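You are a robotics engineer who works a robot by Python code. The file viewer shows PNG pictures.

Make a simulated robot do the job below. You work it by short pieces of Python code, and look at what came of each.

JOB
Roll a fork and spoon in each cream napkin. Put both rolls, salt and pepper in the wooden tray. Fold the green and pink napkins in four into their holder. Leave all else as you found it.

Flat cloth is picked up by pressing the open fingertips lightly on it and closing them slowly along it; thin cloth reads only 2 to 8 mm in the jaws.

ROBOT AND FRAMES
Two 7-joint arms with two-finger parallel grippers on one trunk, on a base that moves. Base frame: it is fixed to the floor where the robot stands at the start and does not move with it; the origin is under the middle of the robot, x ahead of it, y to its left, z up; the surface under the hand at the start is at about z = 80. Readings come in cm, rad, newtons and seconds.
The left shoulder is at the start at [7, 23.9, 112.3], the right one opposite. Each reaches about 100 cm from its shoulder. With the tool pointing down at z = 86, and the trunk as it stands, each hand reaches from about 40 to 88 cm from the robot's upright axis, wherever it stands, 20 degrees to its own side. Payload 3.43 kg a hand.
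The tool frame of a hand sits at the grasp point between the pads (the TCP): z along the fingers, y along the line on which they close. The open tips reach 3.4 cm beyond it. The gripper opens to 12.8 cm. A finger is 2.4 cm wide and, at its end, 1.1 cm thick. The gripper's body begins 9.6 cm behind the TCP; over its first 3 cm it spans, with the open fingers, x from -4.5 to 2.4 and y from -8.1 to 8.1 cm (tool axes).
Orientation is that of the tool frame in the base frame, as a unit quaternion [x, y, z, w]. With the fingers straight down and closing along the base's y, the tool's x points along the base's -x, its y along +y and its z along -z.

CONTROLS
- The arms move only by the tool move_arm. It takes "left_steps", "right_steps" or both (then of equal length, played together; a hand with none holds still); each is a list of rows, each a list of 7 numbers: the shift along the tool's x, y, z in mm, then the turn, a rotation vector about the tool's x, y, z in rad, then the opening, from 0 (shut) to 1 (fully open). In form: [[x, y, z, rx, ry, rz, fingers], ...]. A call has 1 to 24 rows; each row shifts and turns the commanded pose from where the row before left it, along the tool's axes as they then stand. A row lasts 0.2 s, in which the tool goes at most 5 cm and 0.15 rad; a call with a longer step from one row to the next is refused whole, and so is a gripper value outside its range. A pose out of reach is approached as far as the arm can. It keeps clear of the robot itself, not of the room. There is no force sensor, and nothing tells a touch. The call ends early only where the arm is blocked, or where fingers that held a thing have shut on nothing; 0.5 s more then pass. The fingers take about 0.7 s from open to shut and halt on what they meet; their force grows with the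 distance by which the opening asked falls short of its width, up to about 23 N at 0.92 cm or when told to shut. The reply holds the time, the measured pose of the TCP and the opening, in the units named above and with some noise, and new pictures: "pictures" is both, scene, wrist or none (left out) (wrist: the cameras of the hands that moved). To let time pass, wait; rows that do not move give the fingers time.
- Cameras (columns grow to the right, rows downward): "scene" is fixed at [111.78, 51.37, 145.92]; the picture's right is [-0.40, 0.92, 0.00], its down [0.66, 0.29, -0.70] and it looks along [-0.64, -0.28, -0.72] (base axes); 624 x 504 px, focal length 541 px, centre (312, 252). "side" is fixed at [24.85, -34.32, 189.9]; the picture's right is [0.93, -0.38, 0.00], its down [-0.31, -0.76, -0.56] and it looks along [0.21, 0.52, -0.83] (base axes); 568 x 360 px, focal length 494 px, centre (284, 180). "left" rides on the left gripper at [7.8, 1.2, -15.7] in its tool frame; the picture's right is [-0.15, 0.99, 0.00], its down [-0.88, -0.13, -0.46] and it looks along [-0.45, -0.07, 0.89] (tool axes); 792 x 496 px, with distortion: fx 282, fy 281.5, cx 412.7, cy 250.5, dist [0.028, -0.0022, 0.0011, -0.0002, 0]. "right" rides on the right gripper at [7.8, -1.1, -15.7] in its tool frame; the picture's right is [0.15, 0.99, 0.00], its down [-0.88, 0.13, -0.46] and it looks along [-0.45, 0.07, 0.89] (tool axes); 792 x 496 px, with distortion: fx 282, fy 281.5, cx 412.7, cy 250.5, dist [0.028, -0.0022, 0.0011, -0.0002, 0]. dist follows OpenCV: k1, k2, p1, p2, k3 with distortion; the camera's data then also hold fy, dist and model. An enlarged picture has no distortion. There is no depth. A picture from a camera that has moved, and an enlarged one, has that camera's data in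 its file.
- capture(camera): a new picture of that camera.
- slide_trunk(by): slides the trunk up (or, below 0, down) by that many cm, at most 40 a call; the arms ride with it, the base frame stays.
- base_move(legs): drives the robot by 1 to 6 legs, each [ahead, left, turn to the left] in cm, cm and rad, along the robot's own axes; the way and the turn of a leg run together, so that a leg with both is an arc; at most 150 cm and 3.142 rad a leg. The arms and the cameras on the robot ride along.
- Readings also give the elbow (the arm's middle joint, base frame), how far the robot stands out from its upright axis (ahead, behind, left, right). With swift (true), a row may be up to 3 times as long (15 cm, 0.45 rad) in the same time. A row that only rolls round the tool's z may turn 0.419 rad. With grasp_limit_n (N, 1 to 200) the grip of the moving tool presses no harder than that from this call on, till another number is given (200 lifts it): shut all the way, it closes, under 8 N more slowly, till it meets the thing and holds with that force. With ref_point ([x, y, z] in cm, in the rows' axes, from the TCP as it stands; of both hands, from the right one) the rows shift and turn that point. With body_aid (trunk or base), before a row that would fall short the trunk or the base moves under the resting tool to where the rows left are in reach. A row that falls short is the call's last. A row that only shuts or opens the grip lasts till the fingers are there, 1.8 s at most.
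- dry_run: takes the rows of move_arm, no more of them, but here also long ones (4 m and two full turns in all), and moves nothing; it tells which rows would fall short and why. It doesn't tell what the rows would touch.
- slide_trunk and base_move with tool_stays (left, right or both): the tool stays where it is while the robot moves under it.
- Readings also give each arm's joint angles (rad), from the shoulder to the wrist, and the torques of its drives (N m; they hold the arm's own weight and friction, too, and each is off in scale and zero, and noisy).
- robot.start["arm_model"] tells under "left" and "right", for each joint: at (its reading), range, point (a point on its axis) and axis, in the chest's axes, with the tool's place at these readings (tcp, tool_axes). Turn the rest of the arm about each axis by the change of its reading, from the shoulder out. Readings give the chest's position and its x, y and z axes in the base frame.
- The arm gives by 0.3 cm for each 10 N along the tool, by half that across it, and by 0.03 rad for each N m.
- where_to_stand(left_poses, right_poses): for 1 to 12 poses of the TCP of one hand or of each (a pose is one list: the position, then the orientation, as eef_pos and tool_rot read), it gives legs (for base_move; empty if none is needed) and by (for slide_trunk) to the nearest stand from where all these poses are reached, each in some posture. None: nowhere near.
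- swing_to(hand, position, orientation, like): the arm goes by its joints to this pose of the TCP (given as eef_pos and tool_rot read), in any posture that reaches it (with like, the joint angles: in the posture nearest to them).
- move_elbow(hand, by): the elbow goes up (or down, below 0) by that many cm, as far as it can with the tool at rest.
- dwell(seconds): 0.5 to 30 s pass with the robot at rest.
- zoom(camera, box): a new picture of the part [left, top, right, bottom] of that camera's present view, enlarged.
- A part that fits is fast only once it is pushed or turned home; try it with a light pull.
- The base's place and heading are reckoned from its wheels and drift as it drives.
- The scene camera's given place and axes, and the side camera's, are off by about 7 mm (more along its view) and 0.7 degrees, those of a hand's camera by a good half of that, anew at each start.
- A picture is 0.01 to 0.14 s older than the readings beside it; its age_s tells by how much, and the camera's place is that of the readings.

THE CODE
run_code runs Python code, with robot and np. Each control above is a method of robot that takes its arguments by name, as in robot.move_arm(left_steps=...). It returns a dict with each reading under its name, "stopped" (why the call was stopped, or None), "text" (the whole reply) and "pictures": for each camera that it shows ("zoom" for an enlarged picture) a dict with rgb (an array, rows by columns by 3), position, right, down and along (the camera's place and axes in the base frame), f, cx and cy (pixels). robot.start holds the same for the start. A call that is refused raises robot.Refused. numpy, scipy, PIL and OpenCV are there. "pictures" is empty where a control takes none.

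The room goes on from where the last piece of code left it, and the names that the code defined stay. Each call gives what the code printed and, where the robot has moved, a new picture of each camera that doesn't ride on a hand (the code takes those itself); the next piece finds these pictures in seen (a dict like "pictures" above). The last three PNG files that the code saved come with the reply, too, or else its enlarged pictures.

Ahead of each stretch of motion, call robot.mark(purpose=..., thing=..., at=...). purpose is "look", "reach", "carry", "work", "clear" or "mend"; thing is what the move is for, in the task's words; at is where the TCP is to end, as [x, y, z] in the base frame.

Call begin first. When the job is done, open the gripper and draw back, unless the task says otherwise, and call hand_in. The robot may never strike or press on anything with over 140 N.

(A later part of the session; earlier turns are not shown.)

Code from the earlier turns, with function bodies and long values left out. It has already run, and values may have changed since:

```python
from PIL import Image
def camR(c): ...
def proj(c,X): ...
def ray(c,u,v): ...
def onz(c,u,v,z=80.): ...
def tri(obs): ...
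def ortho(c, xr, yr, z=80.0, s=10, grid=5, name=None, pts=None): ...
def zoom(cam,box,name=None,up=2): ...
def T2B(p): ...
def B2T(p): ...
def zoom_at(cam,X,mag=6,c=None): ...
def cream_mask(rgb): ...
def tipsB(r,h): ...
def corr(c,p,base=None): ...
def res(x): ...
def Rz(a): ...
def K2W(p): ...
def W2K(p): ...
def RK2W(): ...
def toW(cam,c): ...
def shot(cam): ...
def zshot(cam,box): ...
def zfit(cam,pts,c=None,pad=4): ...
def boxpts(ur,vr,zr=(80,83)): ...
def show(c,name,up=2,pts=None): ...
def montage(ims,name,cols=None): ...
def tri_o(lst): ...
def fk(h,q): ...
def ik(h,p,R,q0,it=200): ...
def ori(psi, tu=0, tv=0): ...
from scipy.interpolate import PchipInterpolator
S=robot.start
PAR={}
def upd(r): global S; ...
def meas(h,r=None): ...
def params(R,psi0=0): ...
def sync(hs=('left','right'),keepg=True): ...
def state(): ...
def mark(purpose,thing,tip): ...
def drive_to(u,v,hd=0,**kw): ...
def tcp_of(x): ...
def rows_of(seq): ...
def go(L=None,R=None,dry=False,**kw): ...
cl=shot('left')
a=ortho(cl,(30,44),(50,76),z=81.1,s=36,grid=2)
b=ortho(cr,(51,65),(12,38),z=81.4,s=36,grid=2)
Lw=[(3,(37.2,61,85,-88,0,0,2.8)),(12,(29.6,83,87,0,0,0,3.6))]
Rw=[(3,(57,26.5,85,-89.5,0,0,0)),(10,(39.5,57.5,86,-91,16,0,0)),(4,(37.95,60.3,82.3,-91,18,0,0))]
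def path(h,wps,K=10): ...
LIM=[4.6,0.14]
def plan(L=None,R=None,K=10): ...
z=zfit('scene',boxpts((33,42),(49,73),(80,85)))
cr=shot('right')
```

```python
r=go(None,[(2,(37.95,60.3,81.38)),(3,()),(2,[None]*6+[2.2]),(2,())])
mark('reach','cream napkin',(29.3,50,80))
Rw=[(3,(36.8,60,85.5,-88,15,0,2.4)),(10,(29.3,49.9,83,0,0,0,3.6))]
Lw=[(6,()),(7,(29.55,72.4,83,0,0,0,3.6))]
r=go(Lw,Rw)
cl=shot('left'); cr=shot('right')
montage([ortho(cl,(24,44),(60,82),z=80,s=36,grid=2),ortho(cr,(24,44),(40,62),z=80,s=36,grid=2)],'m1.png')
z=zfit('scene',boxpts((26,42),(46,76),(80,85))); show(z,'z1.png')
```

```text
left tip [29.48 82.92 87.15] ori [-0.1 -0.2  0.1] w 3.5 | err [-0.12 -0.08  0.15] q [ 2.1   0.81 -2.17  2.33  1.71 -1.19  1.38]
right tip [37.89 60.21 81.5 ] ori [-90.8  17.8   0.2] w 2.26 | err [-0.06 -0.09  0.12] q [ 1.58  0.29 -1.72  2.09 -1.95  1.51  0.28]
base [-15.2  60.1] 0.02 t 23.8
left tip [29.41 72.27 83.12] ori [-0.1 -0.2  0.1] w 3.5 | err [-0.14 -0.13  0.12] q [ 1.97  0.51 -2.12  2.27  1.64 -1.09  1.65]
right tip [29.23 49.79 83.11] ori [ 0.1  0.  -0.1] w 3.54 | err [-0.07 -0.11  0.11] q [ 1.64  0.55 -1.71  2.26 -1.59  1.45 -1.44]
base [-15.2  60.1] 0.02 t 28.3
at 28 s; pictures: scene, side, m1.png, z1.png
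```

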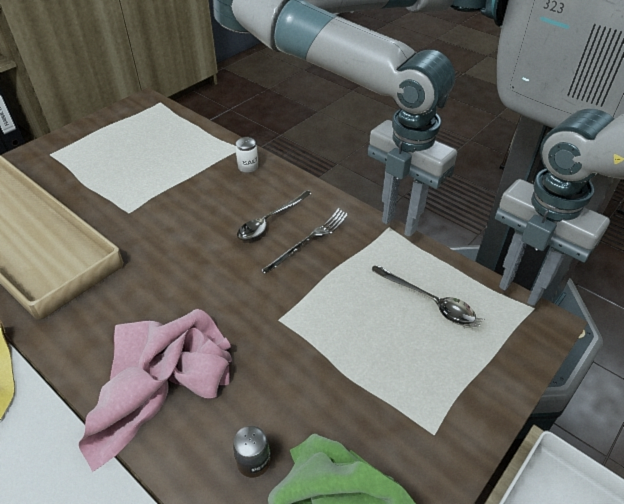

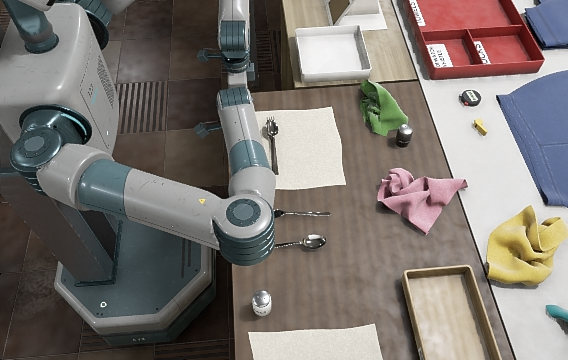

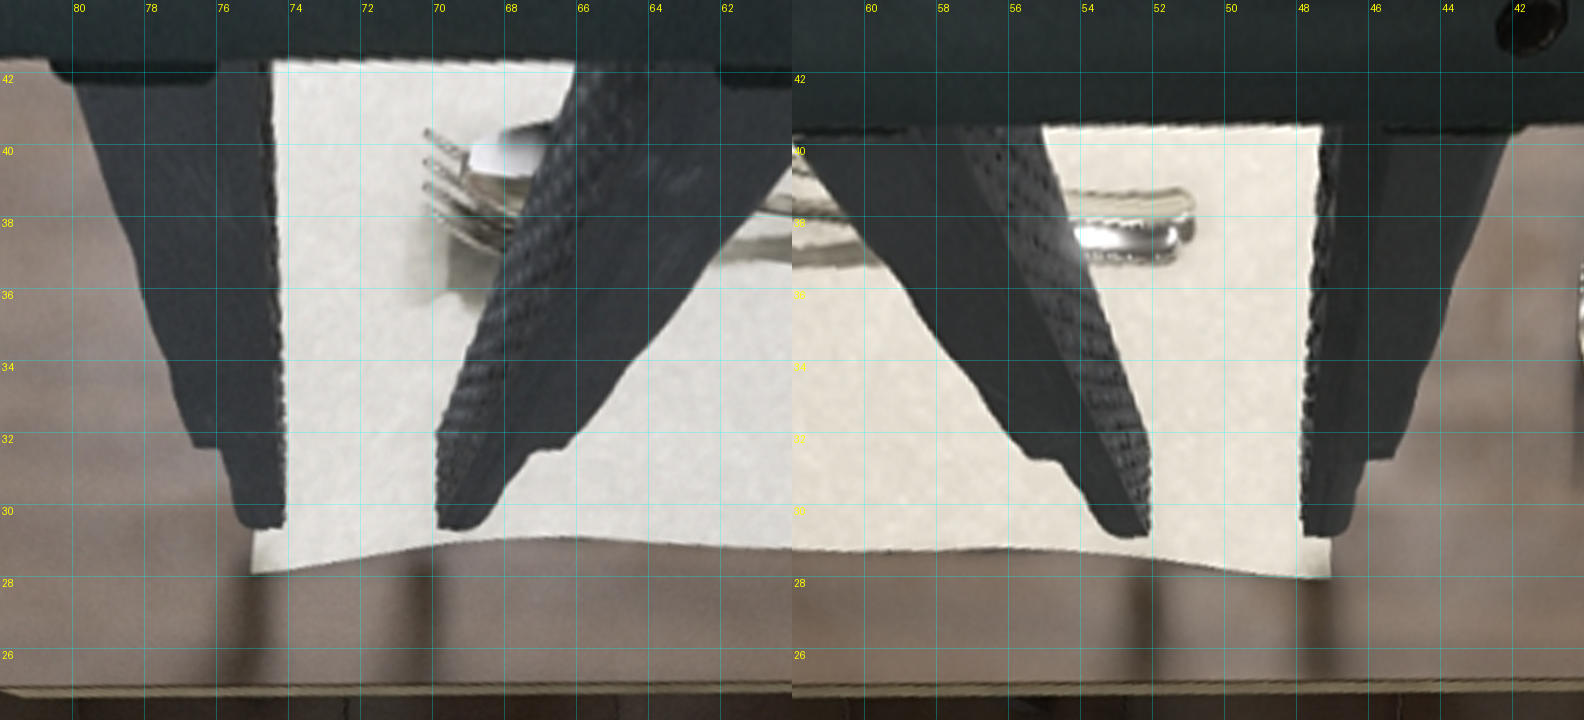

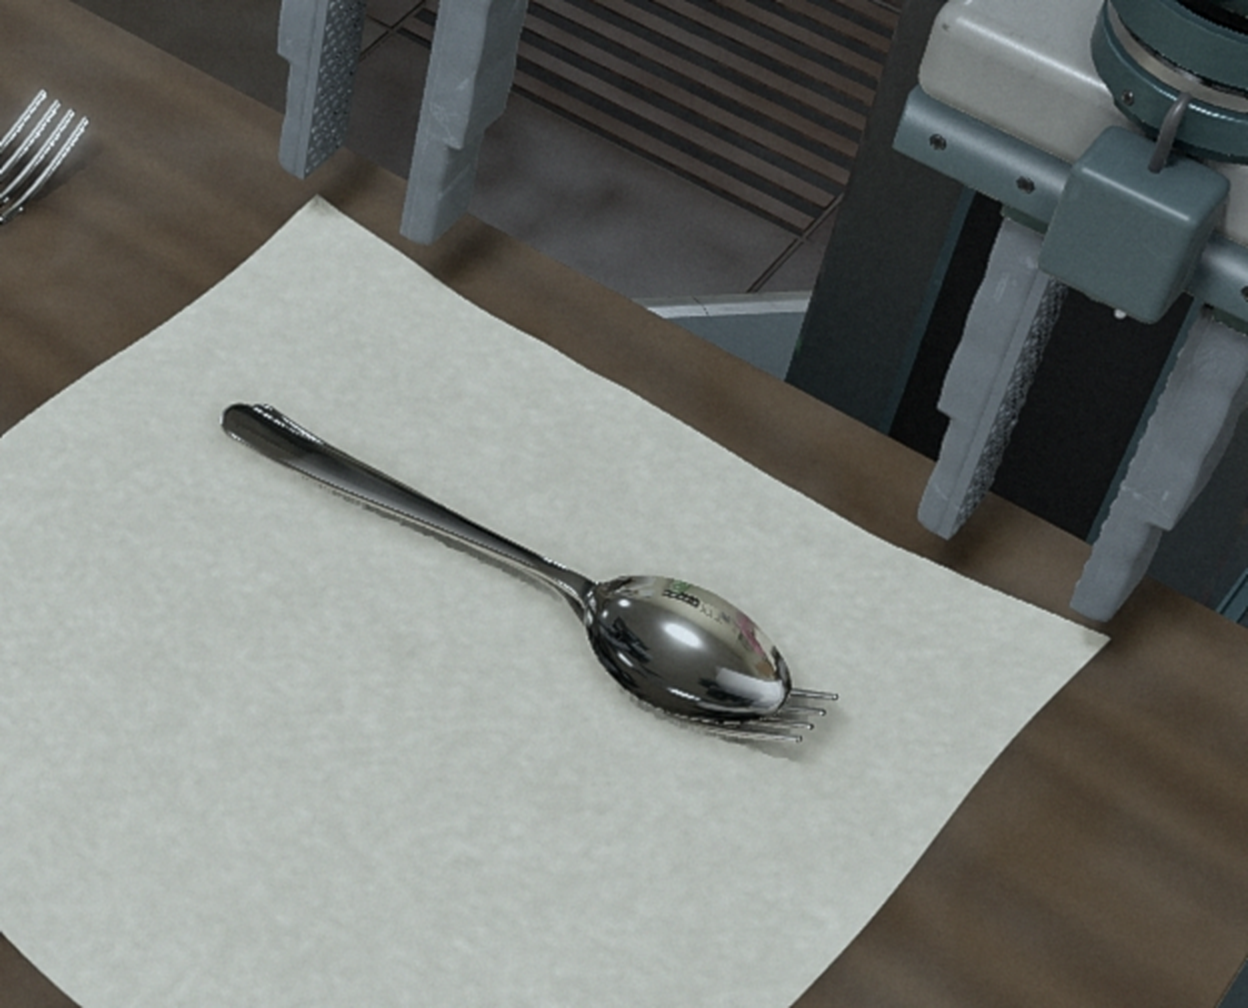

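```python
q0={h:np.array(S[h+'_joint torques']) for h in('left','right')}
r=go([(3,(29.65,72.35,80.4)),(2,(29.65,72.35,79.85))],[(3,(29.35,49.95,80.4)),(2,(29.35,49.95,79.85))])
for h in q0: print(h,np.array(S[h+'_joint torques'])-q0[h])
```

```text
left tip [29.45 72.26 80.15] ori [-0.1 -0.2  0.1] w 3.5 | err [-0.2  -0.09  0.3 ] q [ 1.91  0.5  -2.14  2.26  1.55 -1.07  1.68]
right tip [29.3  49.88 80.12] ori [0.1 0.1 0. ] w 3.54 | err [-0.05 -0.07  0.27] q [ 1.59  0.55 -1.74  2.25 -1.67  1.43 -1.44]
base [-15.2  60.1] 0.02 t 29.7
left [-2.31 -0.11 -0.69 -0.1  -0.1   0.06  0.08]
right [-2.85  0.55 -2.06 -0.08 -0.12 -0.15 -0.05]
at 30 s; pictures: scene, side
```

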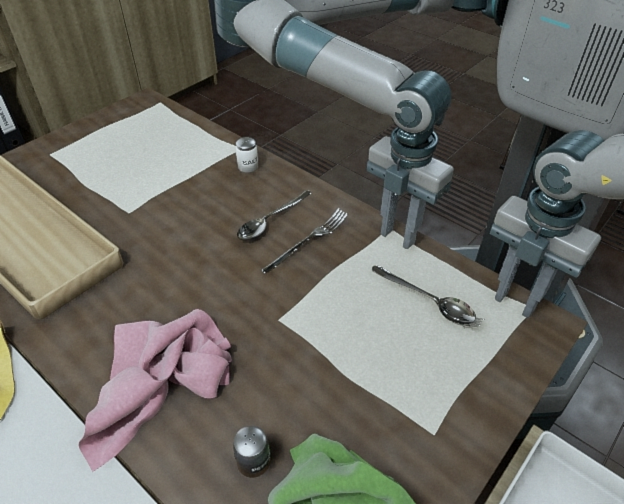

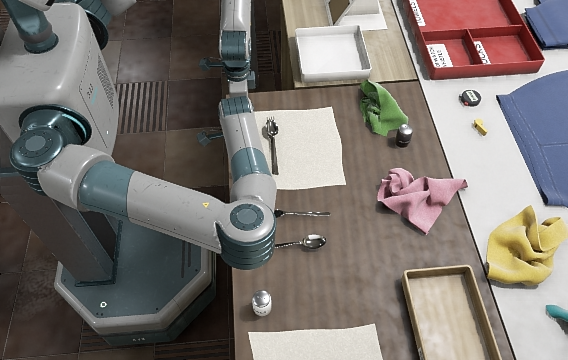

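```python
def run_seqs(seqs,**kw):
    rows={h:rows_of(s) for h,s in seqs.items()}; n=len(next(iter(rows.values())))
    for i in range(0,n,24):
        r=upd(robot.move_arm(**{h+'_steps':rr[i:i+24] for h,rr in rows.items()},pictures='none',**kw))
        for h in seqs: PAR[h]=np.array(seqs[h][min(i+24,n)])
        if r.get('stopped'): print(r['text']); break
    state(); return r
def pinch(shifts,n=6,wend=0,tail=2,**kw):
    seqs={}
    for h,d in shifts.items():
        x0=PAR[h].copy(); s=[x0]
        for i in range(1,n+2+tail):
            x=x0.copy(); x[:3]+=np.r_[d,0][:3]*min(i/n,1); x[6]=x0[6]+(wend-x0[6])*np.clip((i-1)/n,0,1); s.append(x)
        seqs[h]=s
    return run_seqs(seqs,**kw)
r=pinch({'left':(0,-1.6),'right':(0,1.6)},grasp_limit_n=15)
z=zfit('scene',boxpts((26,42),(46,76),(80,85))); show(z,'z1.png')
a=zfit('left',boxpts((26,36),(65,77),(80,83))); b=zfit('right',boxpts((26,36),(45,57),(80,83)))
montage([Image.fromarray(a['rgb']).rotate(180),Image.fromarray(b['rgb']).rotate(180)],'m1.png')
```

```text
left tip [29.43 70.65 80.15] ori [-0.2 -0.1  0.3] w 0.66 | err [-0.22 -0.1   0.3 ] q [ 1.9   0.46 -2.13  2.25  1.56 -1.08  1.71]
right tip [29.35 51.46 80.12] ori [-0.1  0.2 -0.1] w 0.67 | err [ 0.   -0.09  0.27] q [ 1.58  0.5  -1.74  2.23 -1.67  1.44 -1.41]
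base [-15.2  60.1] 0.02 t 32.1
at 32 s; pictures: scene, side, z1.png, m1.png
```

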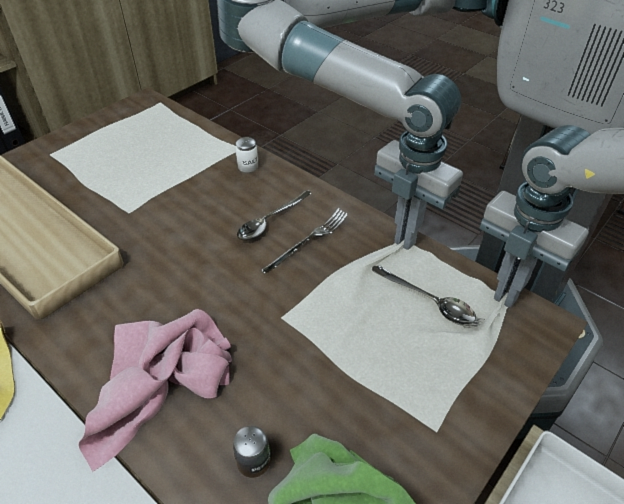

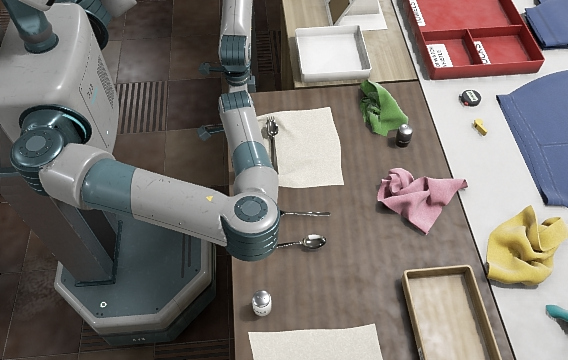

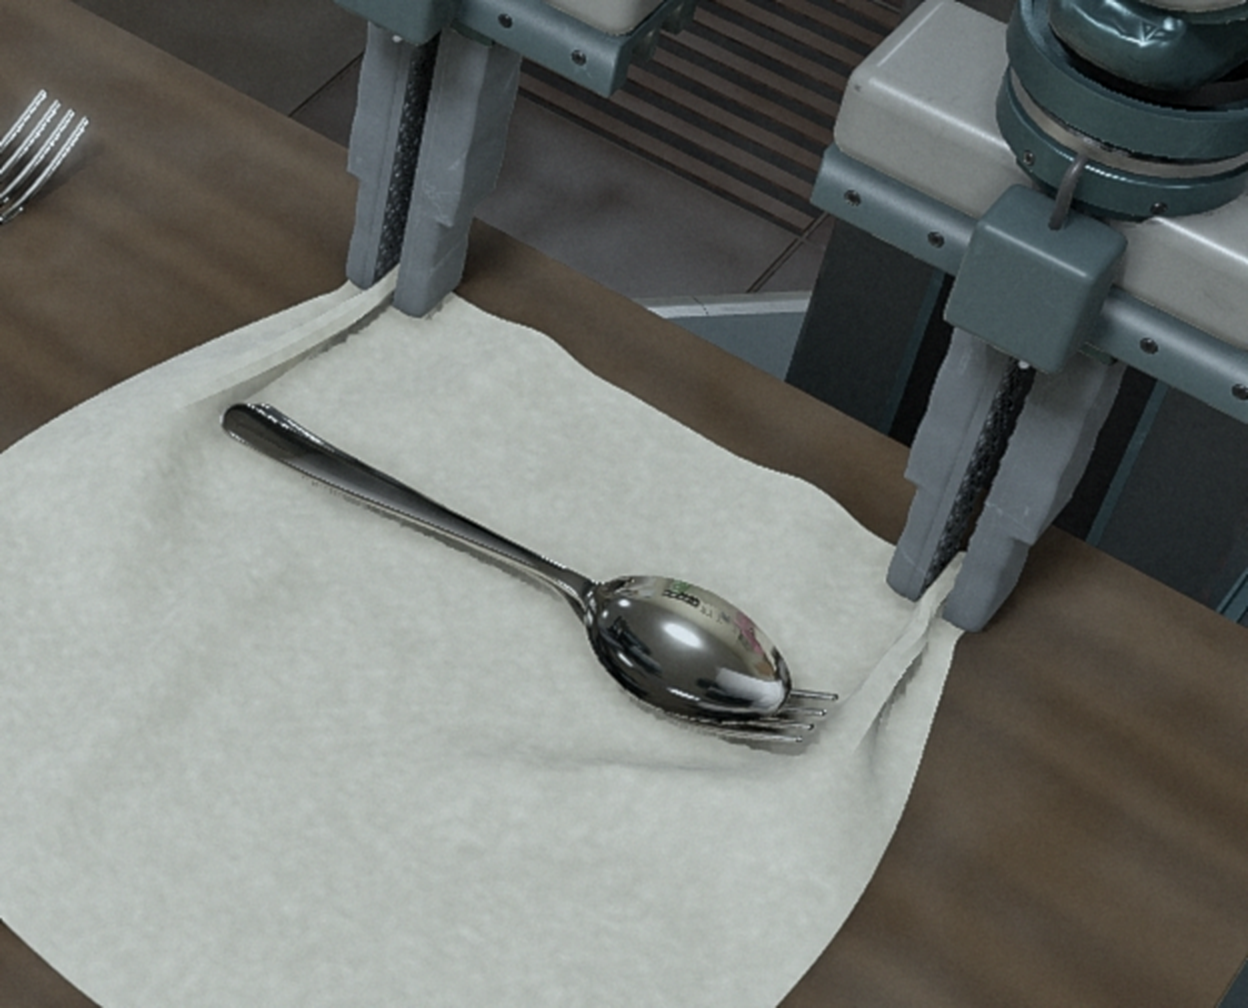

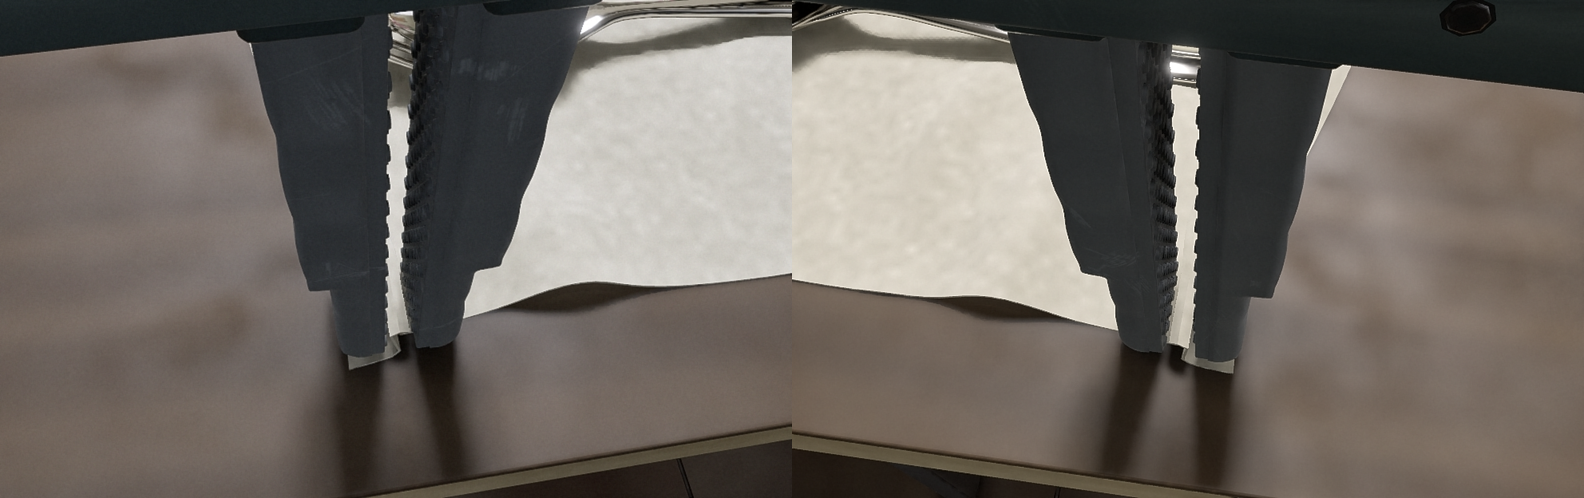

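```python
mark('work','cream napkin',(40,61,82.5))
Lw=[(4,(31.2,70.9,83.4,0,-8,0,0)),(4,(35.0,71.1,85.4,0,-25,0,0)),(4,(39.2,71.1,84.0,0,-42,0,0))]
Rw=[(4,(31.0,51.4,83.4,0,-8,0,0)),(4,(35.2,51.2,85.4,0,-25,0,0)),(4,(39.7,51.2,83.4,0,-42,0,0))]
s=go(Lw,Rw,dry=True)
r=go(Lw,Rw)
def views(ur,vr,zr=(80,85),hands=True):
    show(zfit('scene',boxpts(ur,vr,zr)),'z1.png'); 
    if hands:
        a=zfit('left',boxpts(ur,vr,zr)); b=zfit('right',boxpts(ur,vr,zr))
        montage([Image.fromarray(a['rgb']).rotate(180),Image.fromarray(b['rgb']).rotate(180)],'z2.png')
    show(zfit('side',boxpts(ur,vr,zr)),'z3.png')
views((31,46),(46,76))
```

```text
left rows 12 max step 15.2 0.083
right rows 12 max step 17.0 0.083
every row is in reach
left tip [38.99 70.95 84.11] ori [  0.1 -41.9   0. ] w 0.66 | err [-0.21 -0.15  0.11] q [ 1.67  0.3  -2.    1.24  2.35 -1.71  0.82]
right tip [39.66 51.09 83.51] ori [ -0.2 -41.8   0.2] w 0.67 | err [-0.04 -0.11  0.11] q [ 1.52  0.28 -1.74  1.17 -0.97  1.84 -2.22]
base [-15.2  60.1] 0.02 t 35.3
at 35 s; pictures: scene, side, z1.png, z2.png, z3.png
```

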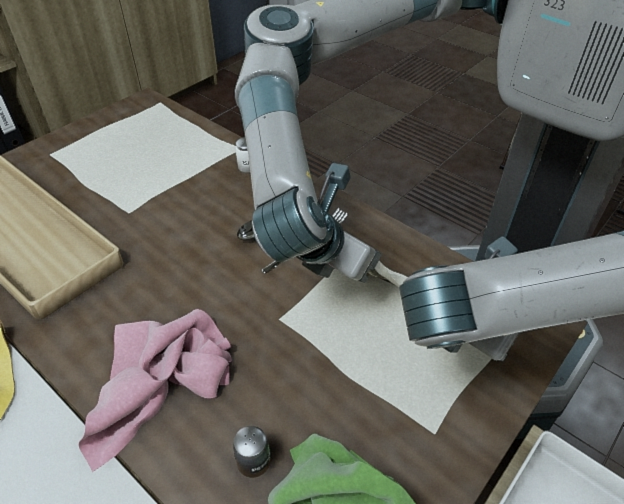

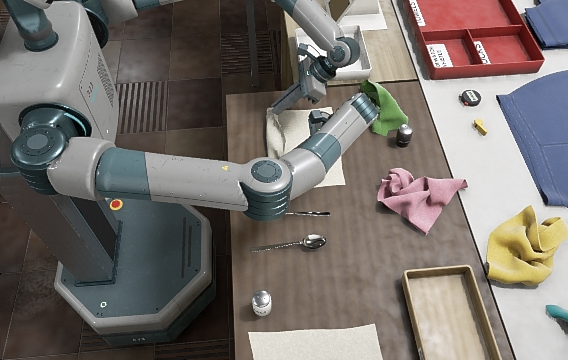

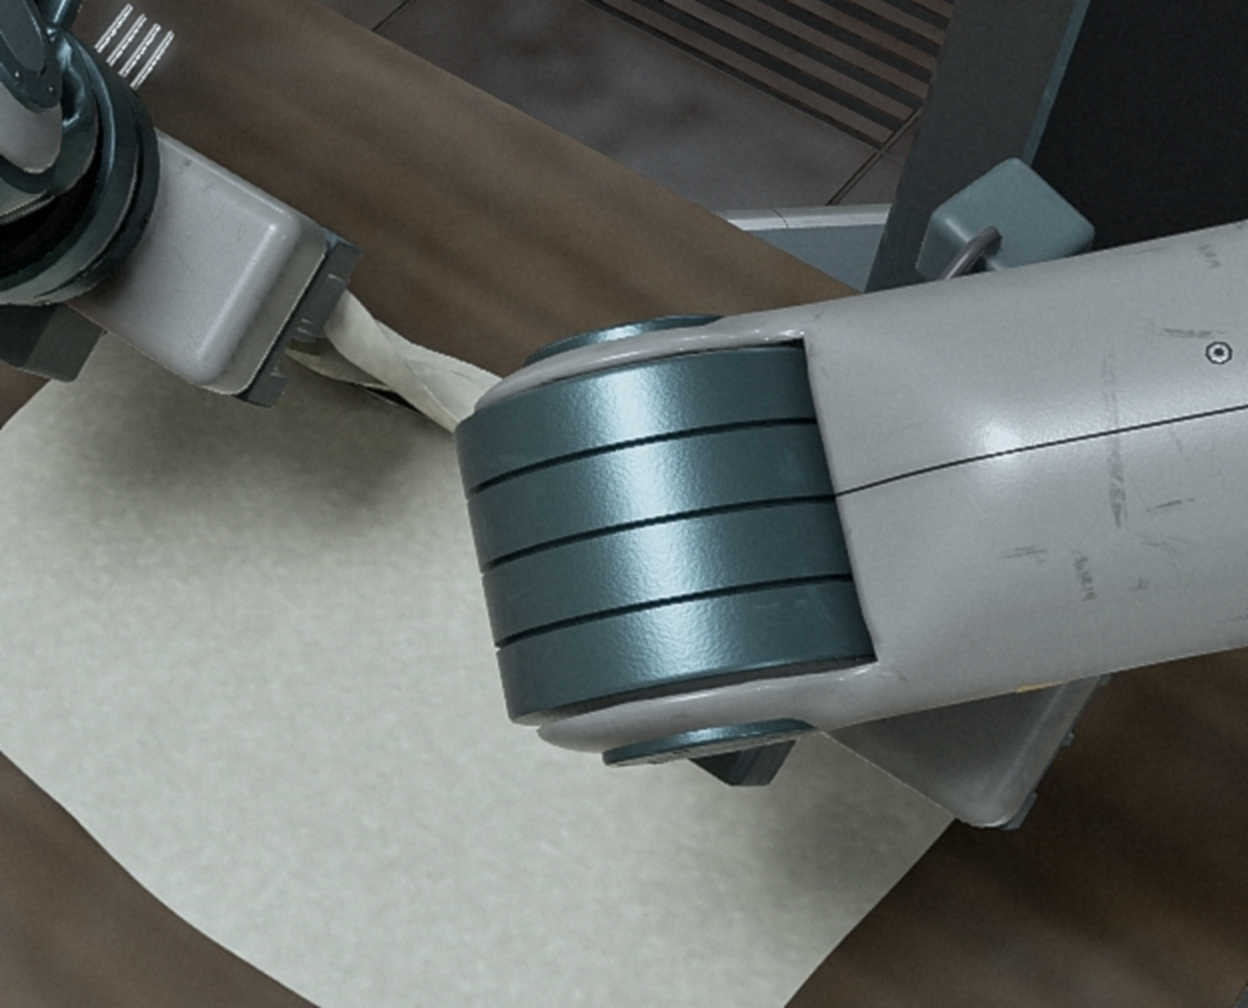

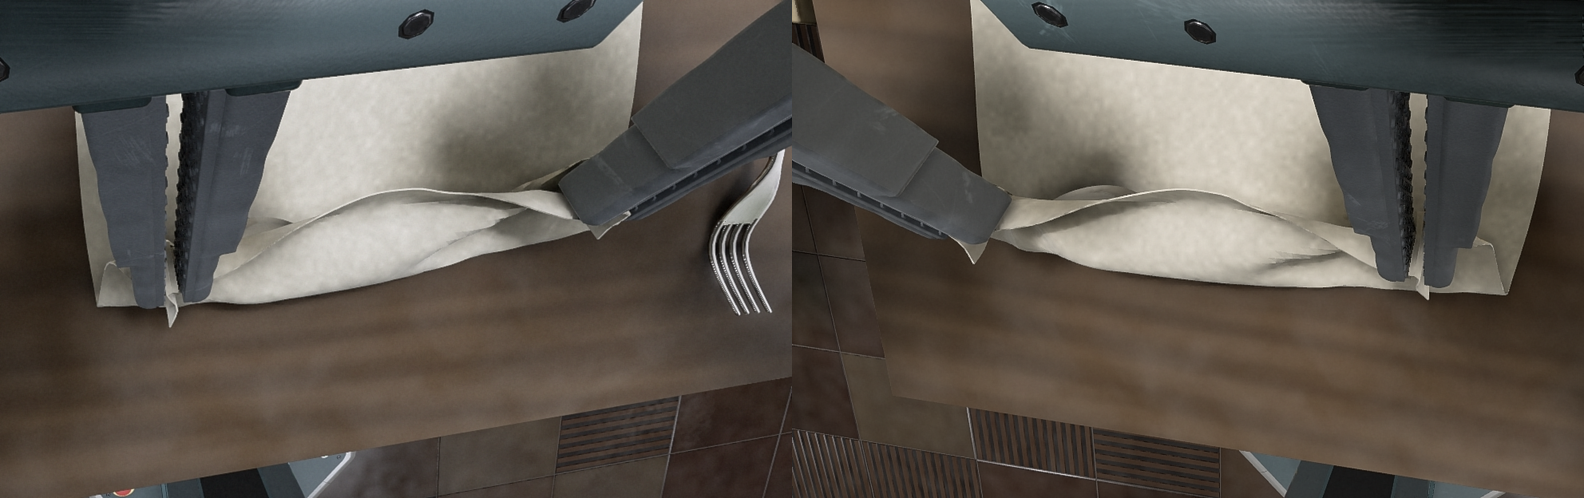

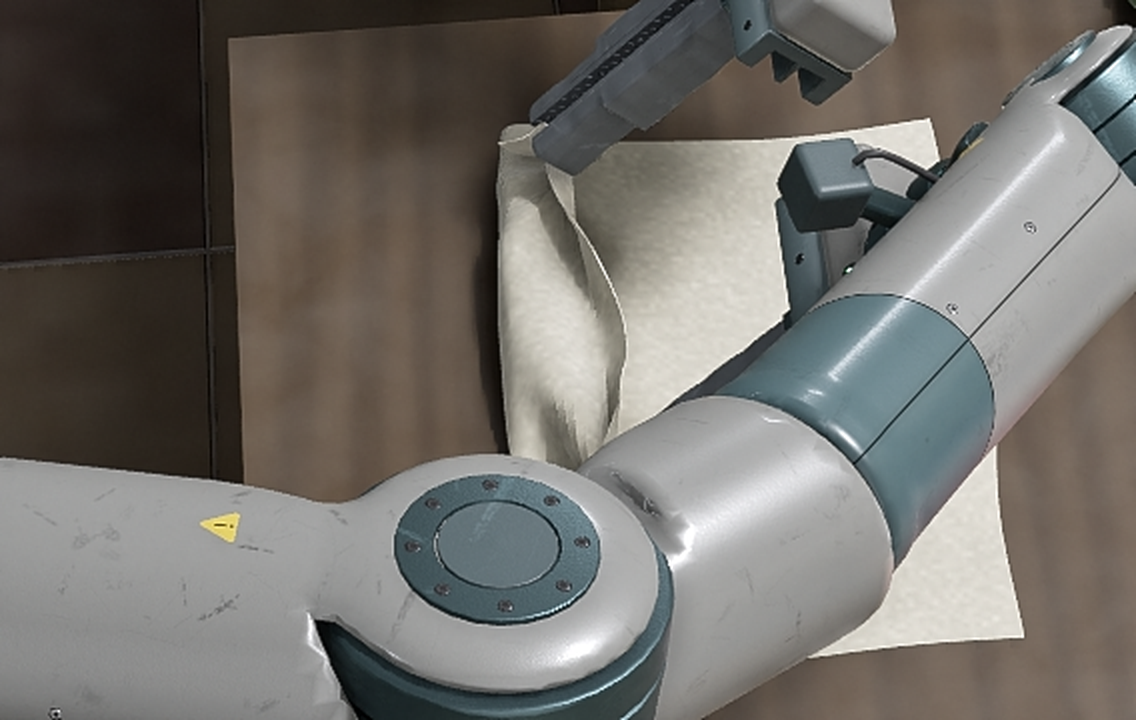

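```python
a=zfit('left',boxpts((31,46),(46,76))); b=zfit('right',boxpts((31,46),(46,76)))
montage([ortho(a,(31,46),(44,78),z=81.5,s=40,grid=2),ortho(b,(31,46),(44,78),z=81.5,s=40,grid=2)],'m1.png',1)
print(a['position'],b['position'])
```

```text
[ 45.7506294   72.28706515 102.48100312] [ 46.78888274  49.7766866  102.63668839]
at 35 s; pictures: m1.png
```

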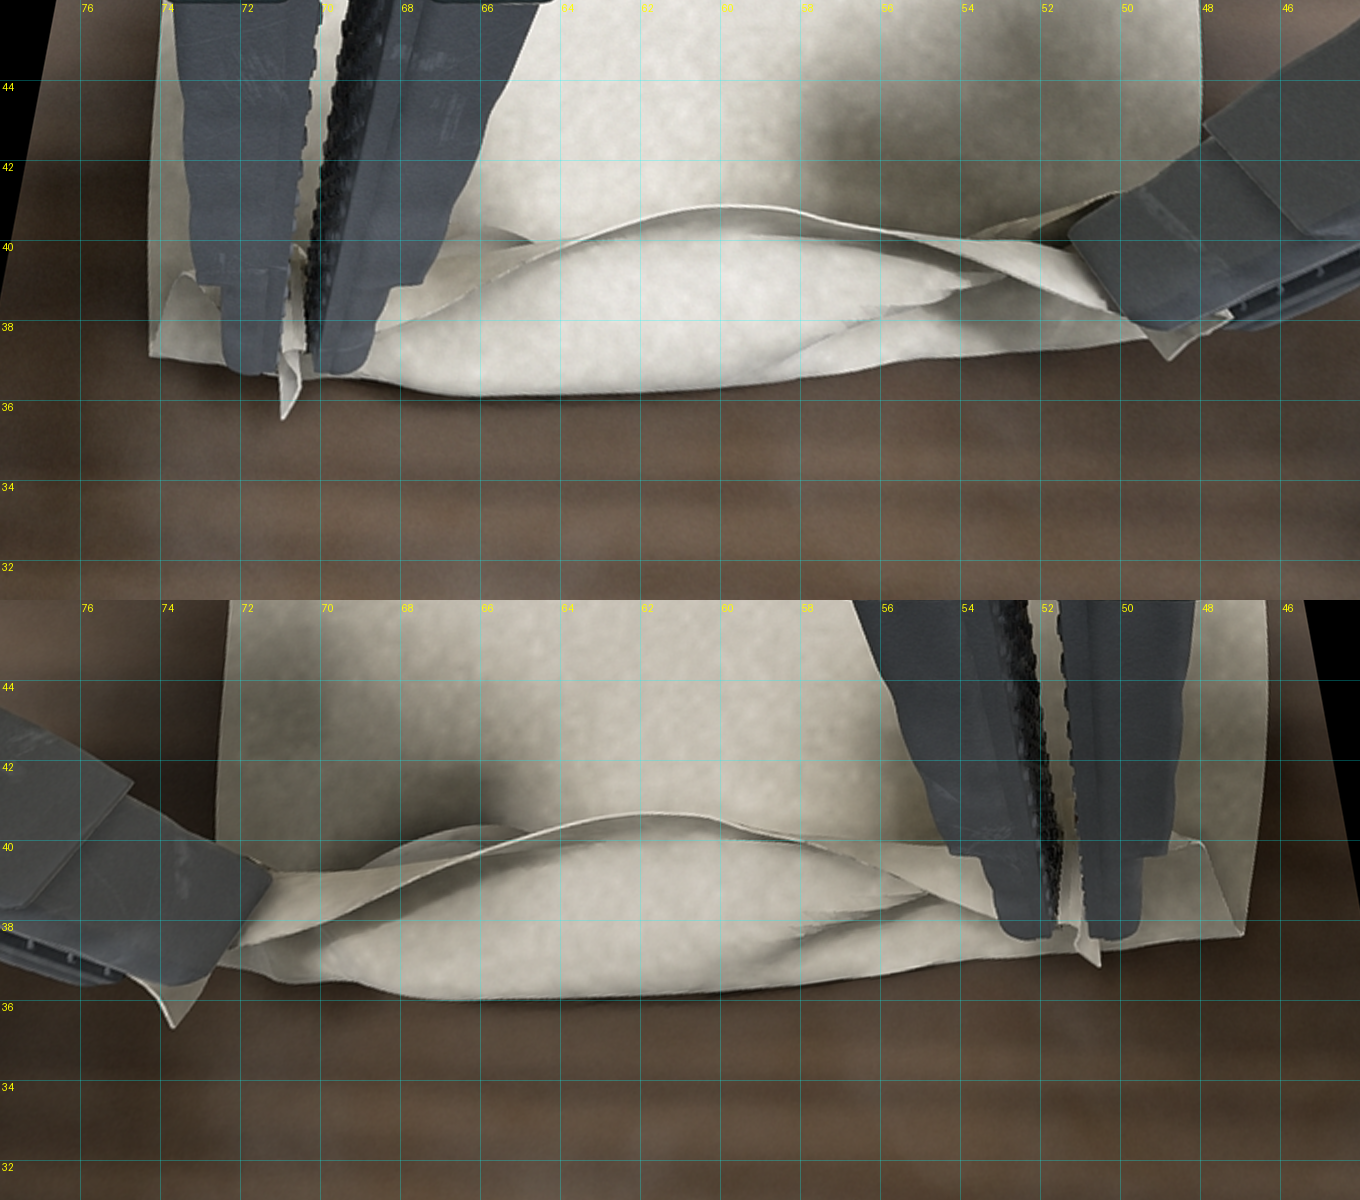

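```python
Lw=[(4,(40.8,71.2,82.3,0,-48,0,0)),(2,()),(3,(40.9,72.3,82.3,0,-48,0,3.2)),(1,())]
Rw=[(4,(41.5,51.1,81.6,0,-48,0,0)),(2,()),(3,(41.6,50.0,81.6,0,-48,0,3.2)),(1,())]
r=go(Lw,Rw)
mark('clear','cream napkin',(48,61,86))
r=go([(3,(43.5,72.4,84.3,0,-44,0,3.4)),(5,(50,72.4,86.5,0,-18,0,3.6))],[(3,(44.2,49.9,83.8,0,-44,0,3.4)),(5,(50,49.5,86.5,0,-18,0,3.6))])
a=zfit('left',boxpts((31,48),(46,76))); b=zfit('right',boxpts((31,48),(46,76)))
montage([ortho(a,(31,48),(44,78),z=81,s=36,grid=2),ortho(b,(31,48),(44,78),z=81,s=36,grid=2)],'m1.png',1)
show(zfit('scene',boxpts((31,48),(46,76))),'z1.png');show(zfit('side',boxpts((31,48),(46,76))),'z2.png')
```

```text
left tip [40.75 72.2  82.38] ori [  0.1 -48.3   0.1] w 3.16 | err [-0.15 -0.1   0.08] q [ 1.59  0.24 -2.01  1.01  2.37 -1.87  0.71]
right tip [41.63 49.94 81.7 ] ori [ -0.5 -47.9   0.5] w 3.16 | err [ 0.03 -0.06  0.1 ] q [ 1.5   0.19 -1.83  0.92 -0.91  1.94 -2.39]
base [-15.2  60.1] 0.02 t 37.6
left tip [49.89 72.27 86.58] ori [  0.  -18.1   0.1] w 3.46 | err [-0.11 -0.13  0.08] q [ 1.8   0.31 -2.02  1.22  2.14 -1.52  0.78]
right tip [50.01 49.41 86.62] ori [ -0.2 -18.   -0.1] w 3.46 | err [ 0.01 -0.09  0.12] q [ 1.7   0.3  -1.81  1.19 -1.15  1.64 -2.29]
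base [-15.2  60.1] 0.02 t 39.7
at 40 s; pictures: scene, side, m1.png, z1.png, z2.png
```

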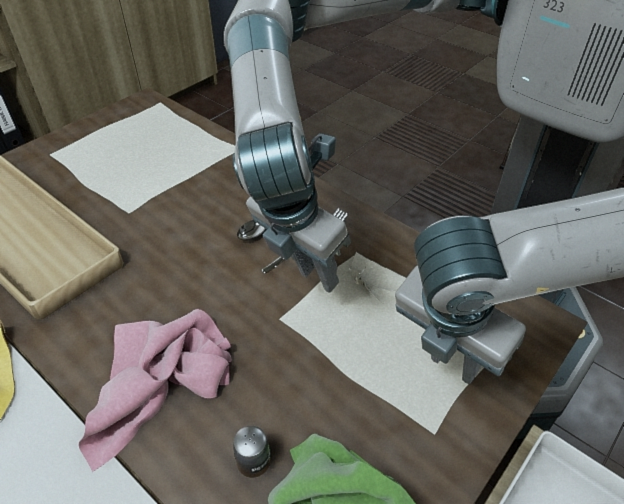

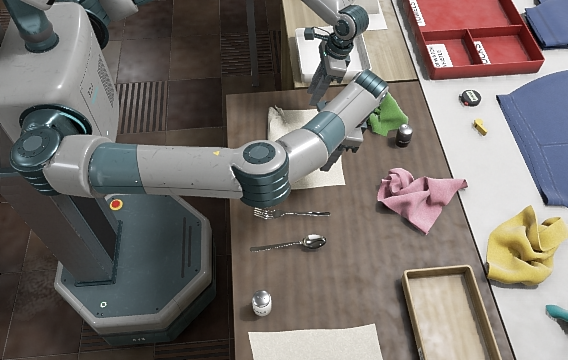

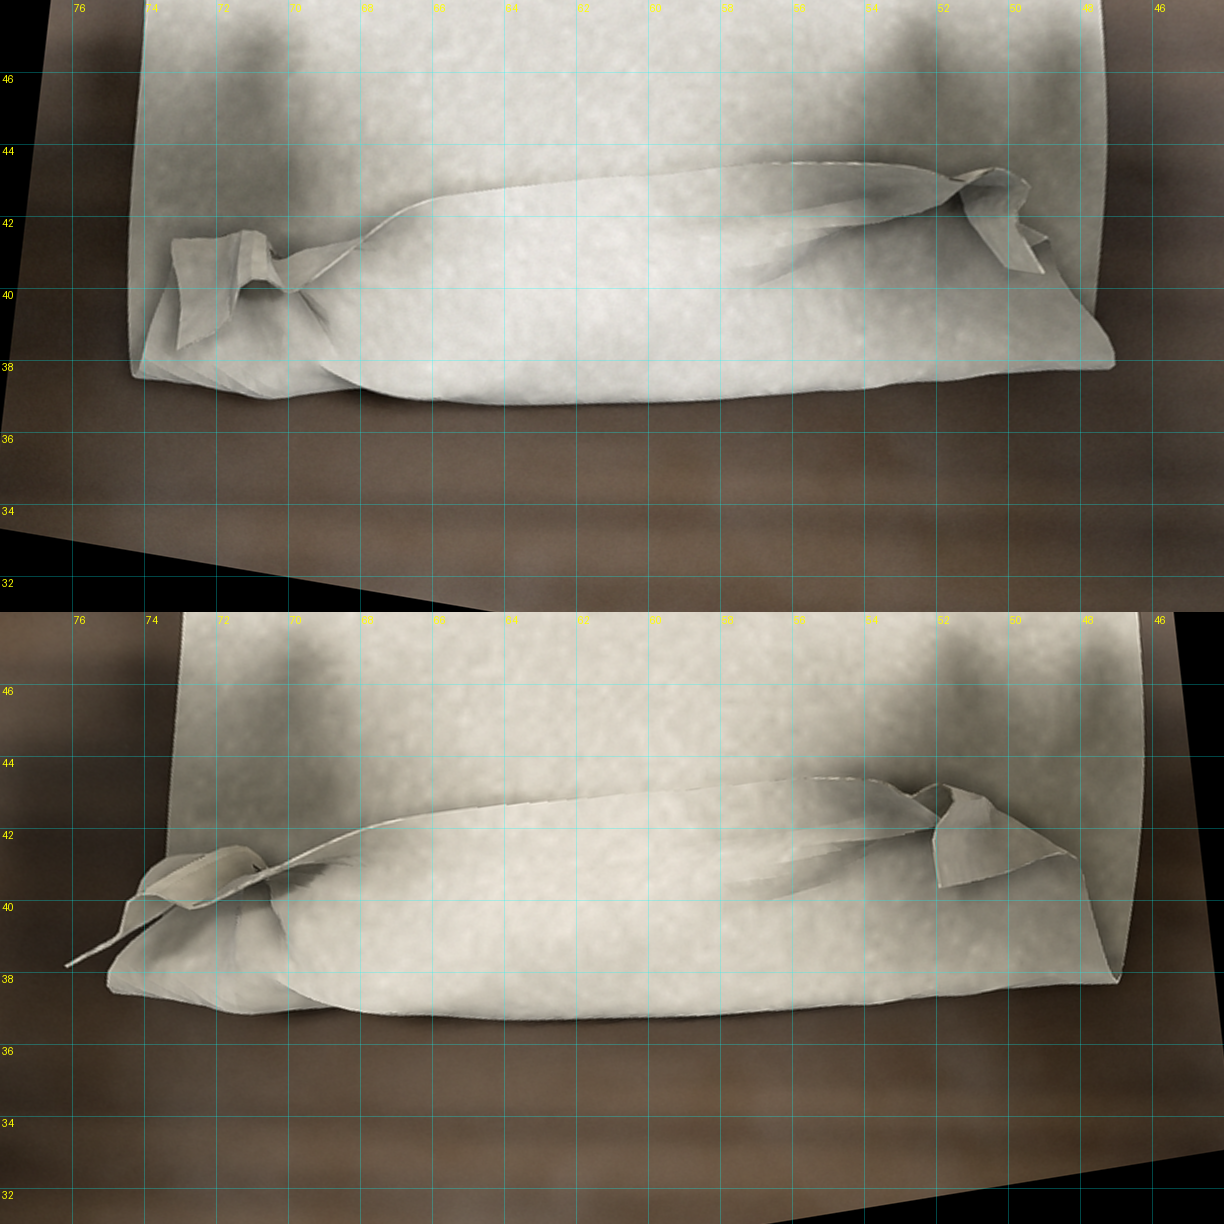

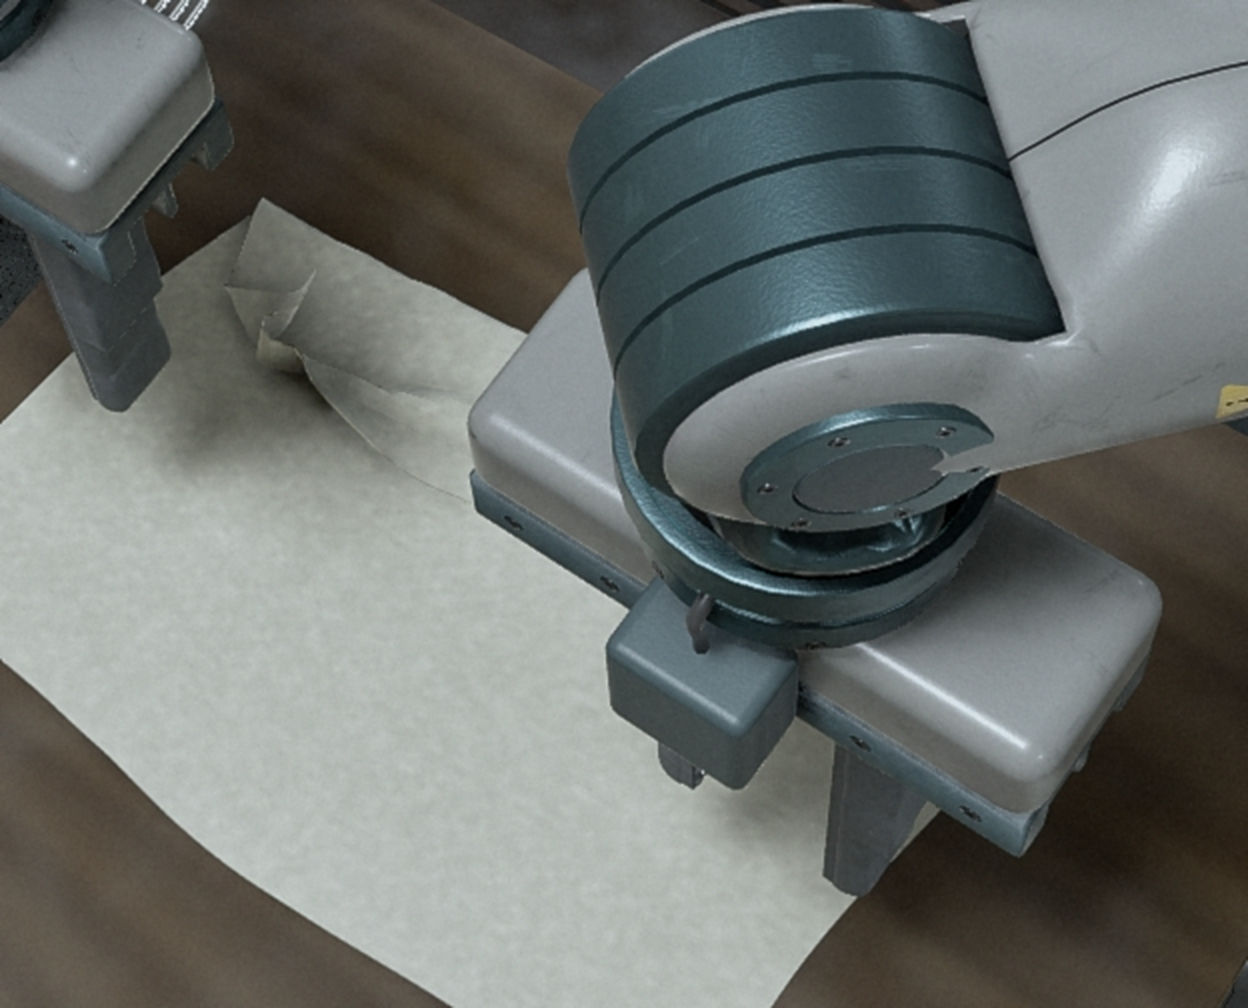

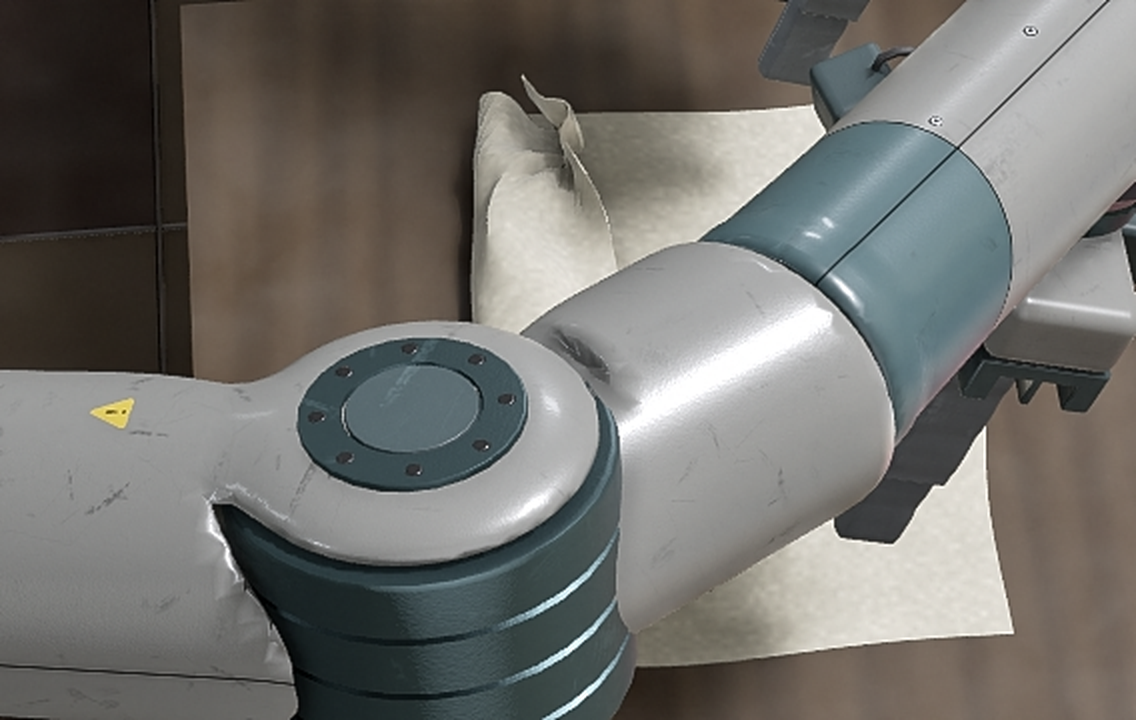

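```python
mark('reach','cream napkin',(55.4,60.5,80.1))
r=go([(4,(55.3,71.9,82.6,0,-2,0,3.6)),(2,(55.6,71.85,80.7,0,0,0)),(2,(55.6,71.85,79.85))],[(4,(55.1,49.3,82.6,0,-2,0,3.6)),(2,(55.3,49.25,80.7,0,0,0)),(2,(55.3,49.25,79.85))])
cl=shot('left'); cr=shot('right')
montage([ortho(cl,(46,62),(62,80),z=80,s=36,grid=2),ortho(cr,(46,62),(41,59),z=80,s=36,grid=2)],'m1.png')
```

```text
left tip [55.43 71.72 80.16] ori [0.1 0.1 0.1] w 3.46 | err [-0.17 -0.13  0.31] q [ 1.78  0.32 -2.09  1.34  1.88 -1.18  0.91]
right tip [55.3  49.17 80.11] ori [0.  0.1 0.2] w 3.46 | err [-0.   -0.08  0.26] q [ 1.67  0.35 -1.89  1.33 -1.42  1.31 -2.19]
base [-15.2  60.1] 0.02 t 41.8
at 42 s; pictures: scene, side, m1.png
```

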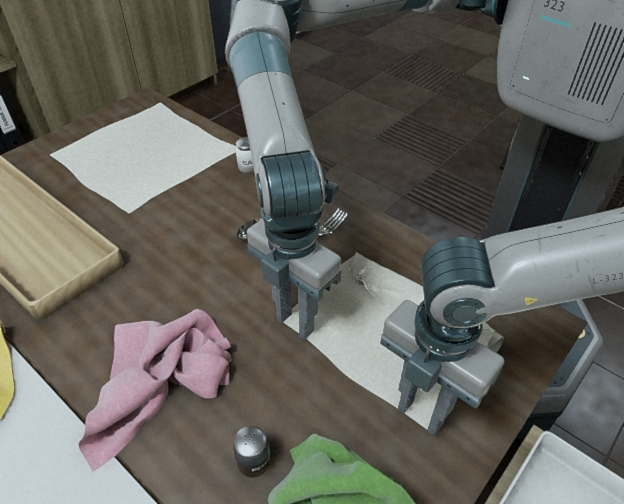

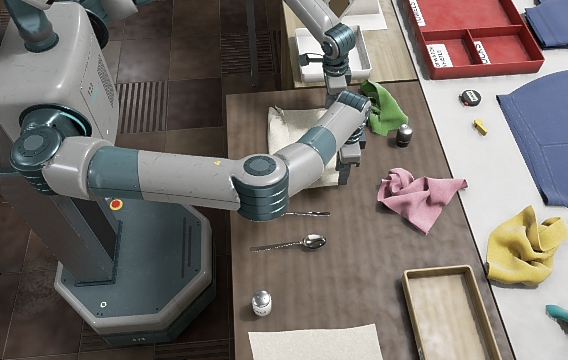

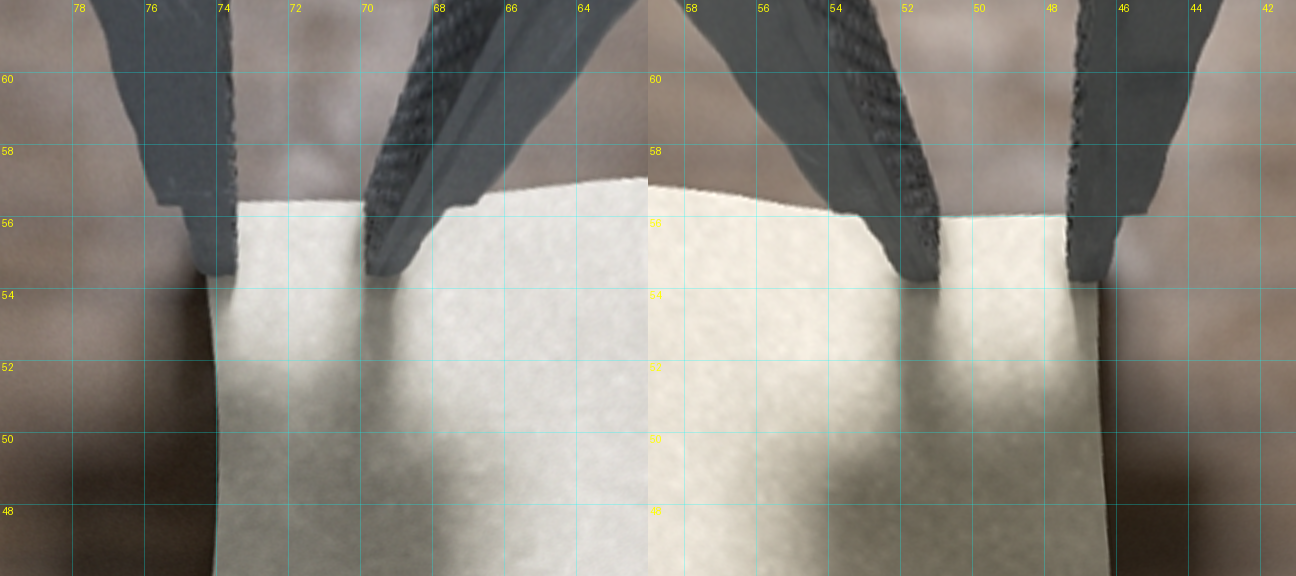

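```python
r=pinch({'left':(0,-1.45),'right':(0,1.45)})
if min(S['left_gripper_width'],S['right_gripper_width'])>0.15:
    mark('work','cream napkin',(34,60.5,82.5))
    Lw=[(4,(52.5,70.6,85.5,0,5,0,0)),(4,(46,70.8,89.5,0,14,0,0)),(4,(39.5,70.9,89,0,22,0,0)),(4,(35.3,70.9,85.5,0,26,0,0))]
    Rw=[(4,(52.3,50.7,85.5,0,5,0,0)),(4,(46,50.7,89.5,0,14,0,0)),(4,(39.5,50.8,89,0,22,0,0)),(4,(35.0,50.8,85.5,0,26,0,0))]
    s=go(Lw,Rw,dry=True)
    r=go(Lw,Rw)
    views((30,46),(46,76),(80,87))
```

```text
left tip [55.48 70.27 80.16] ori [0.3 0.5 0.1] w 0.64 | err [-0.12 -0.13  0.31] q [ 1.77  0.3  -2.08  1.33  1.87 -1.18  0.93]
right tip [55.26 50.6  80.1 ] ori [ 0.1 -0.1 -0.1] w 0.66 | err [-0.04 -0.1   0.25] q [ 1.66  0.32 -1.88  1.32 -1.41  1.32 -2.18]
base [-15.2  60.1] 0.02 t 44.0
left rows 16 max step 22.1 0.043
right rows 16 max step 21.6 0.043
every row is in reach
left tip [35.12 70.85 85.57] ori [ 0.2 25.6  0.1] w 0.64 | err [-0.18 -0.05  0.07] q [ 2.04  0.41 -2.19  2.43  1.09 -1.18  2.12]
right tip [34.97 50.68 85.62] ori [-0.1 25.9  0.1] w 0.66 | err [-0.03 -0.12  0.12] q [ 1.86  0.44 -1.97  2.42 -2.03  1.38 -1.09]
base [-15.2  60.1] 0.02 t 47.8
at 48 s; pictures: scene, side, z1.png, z2.png, z3.png
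```

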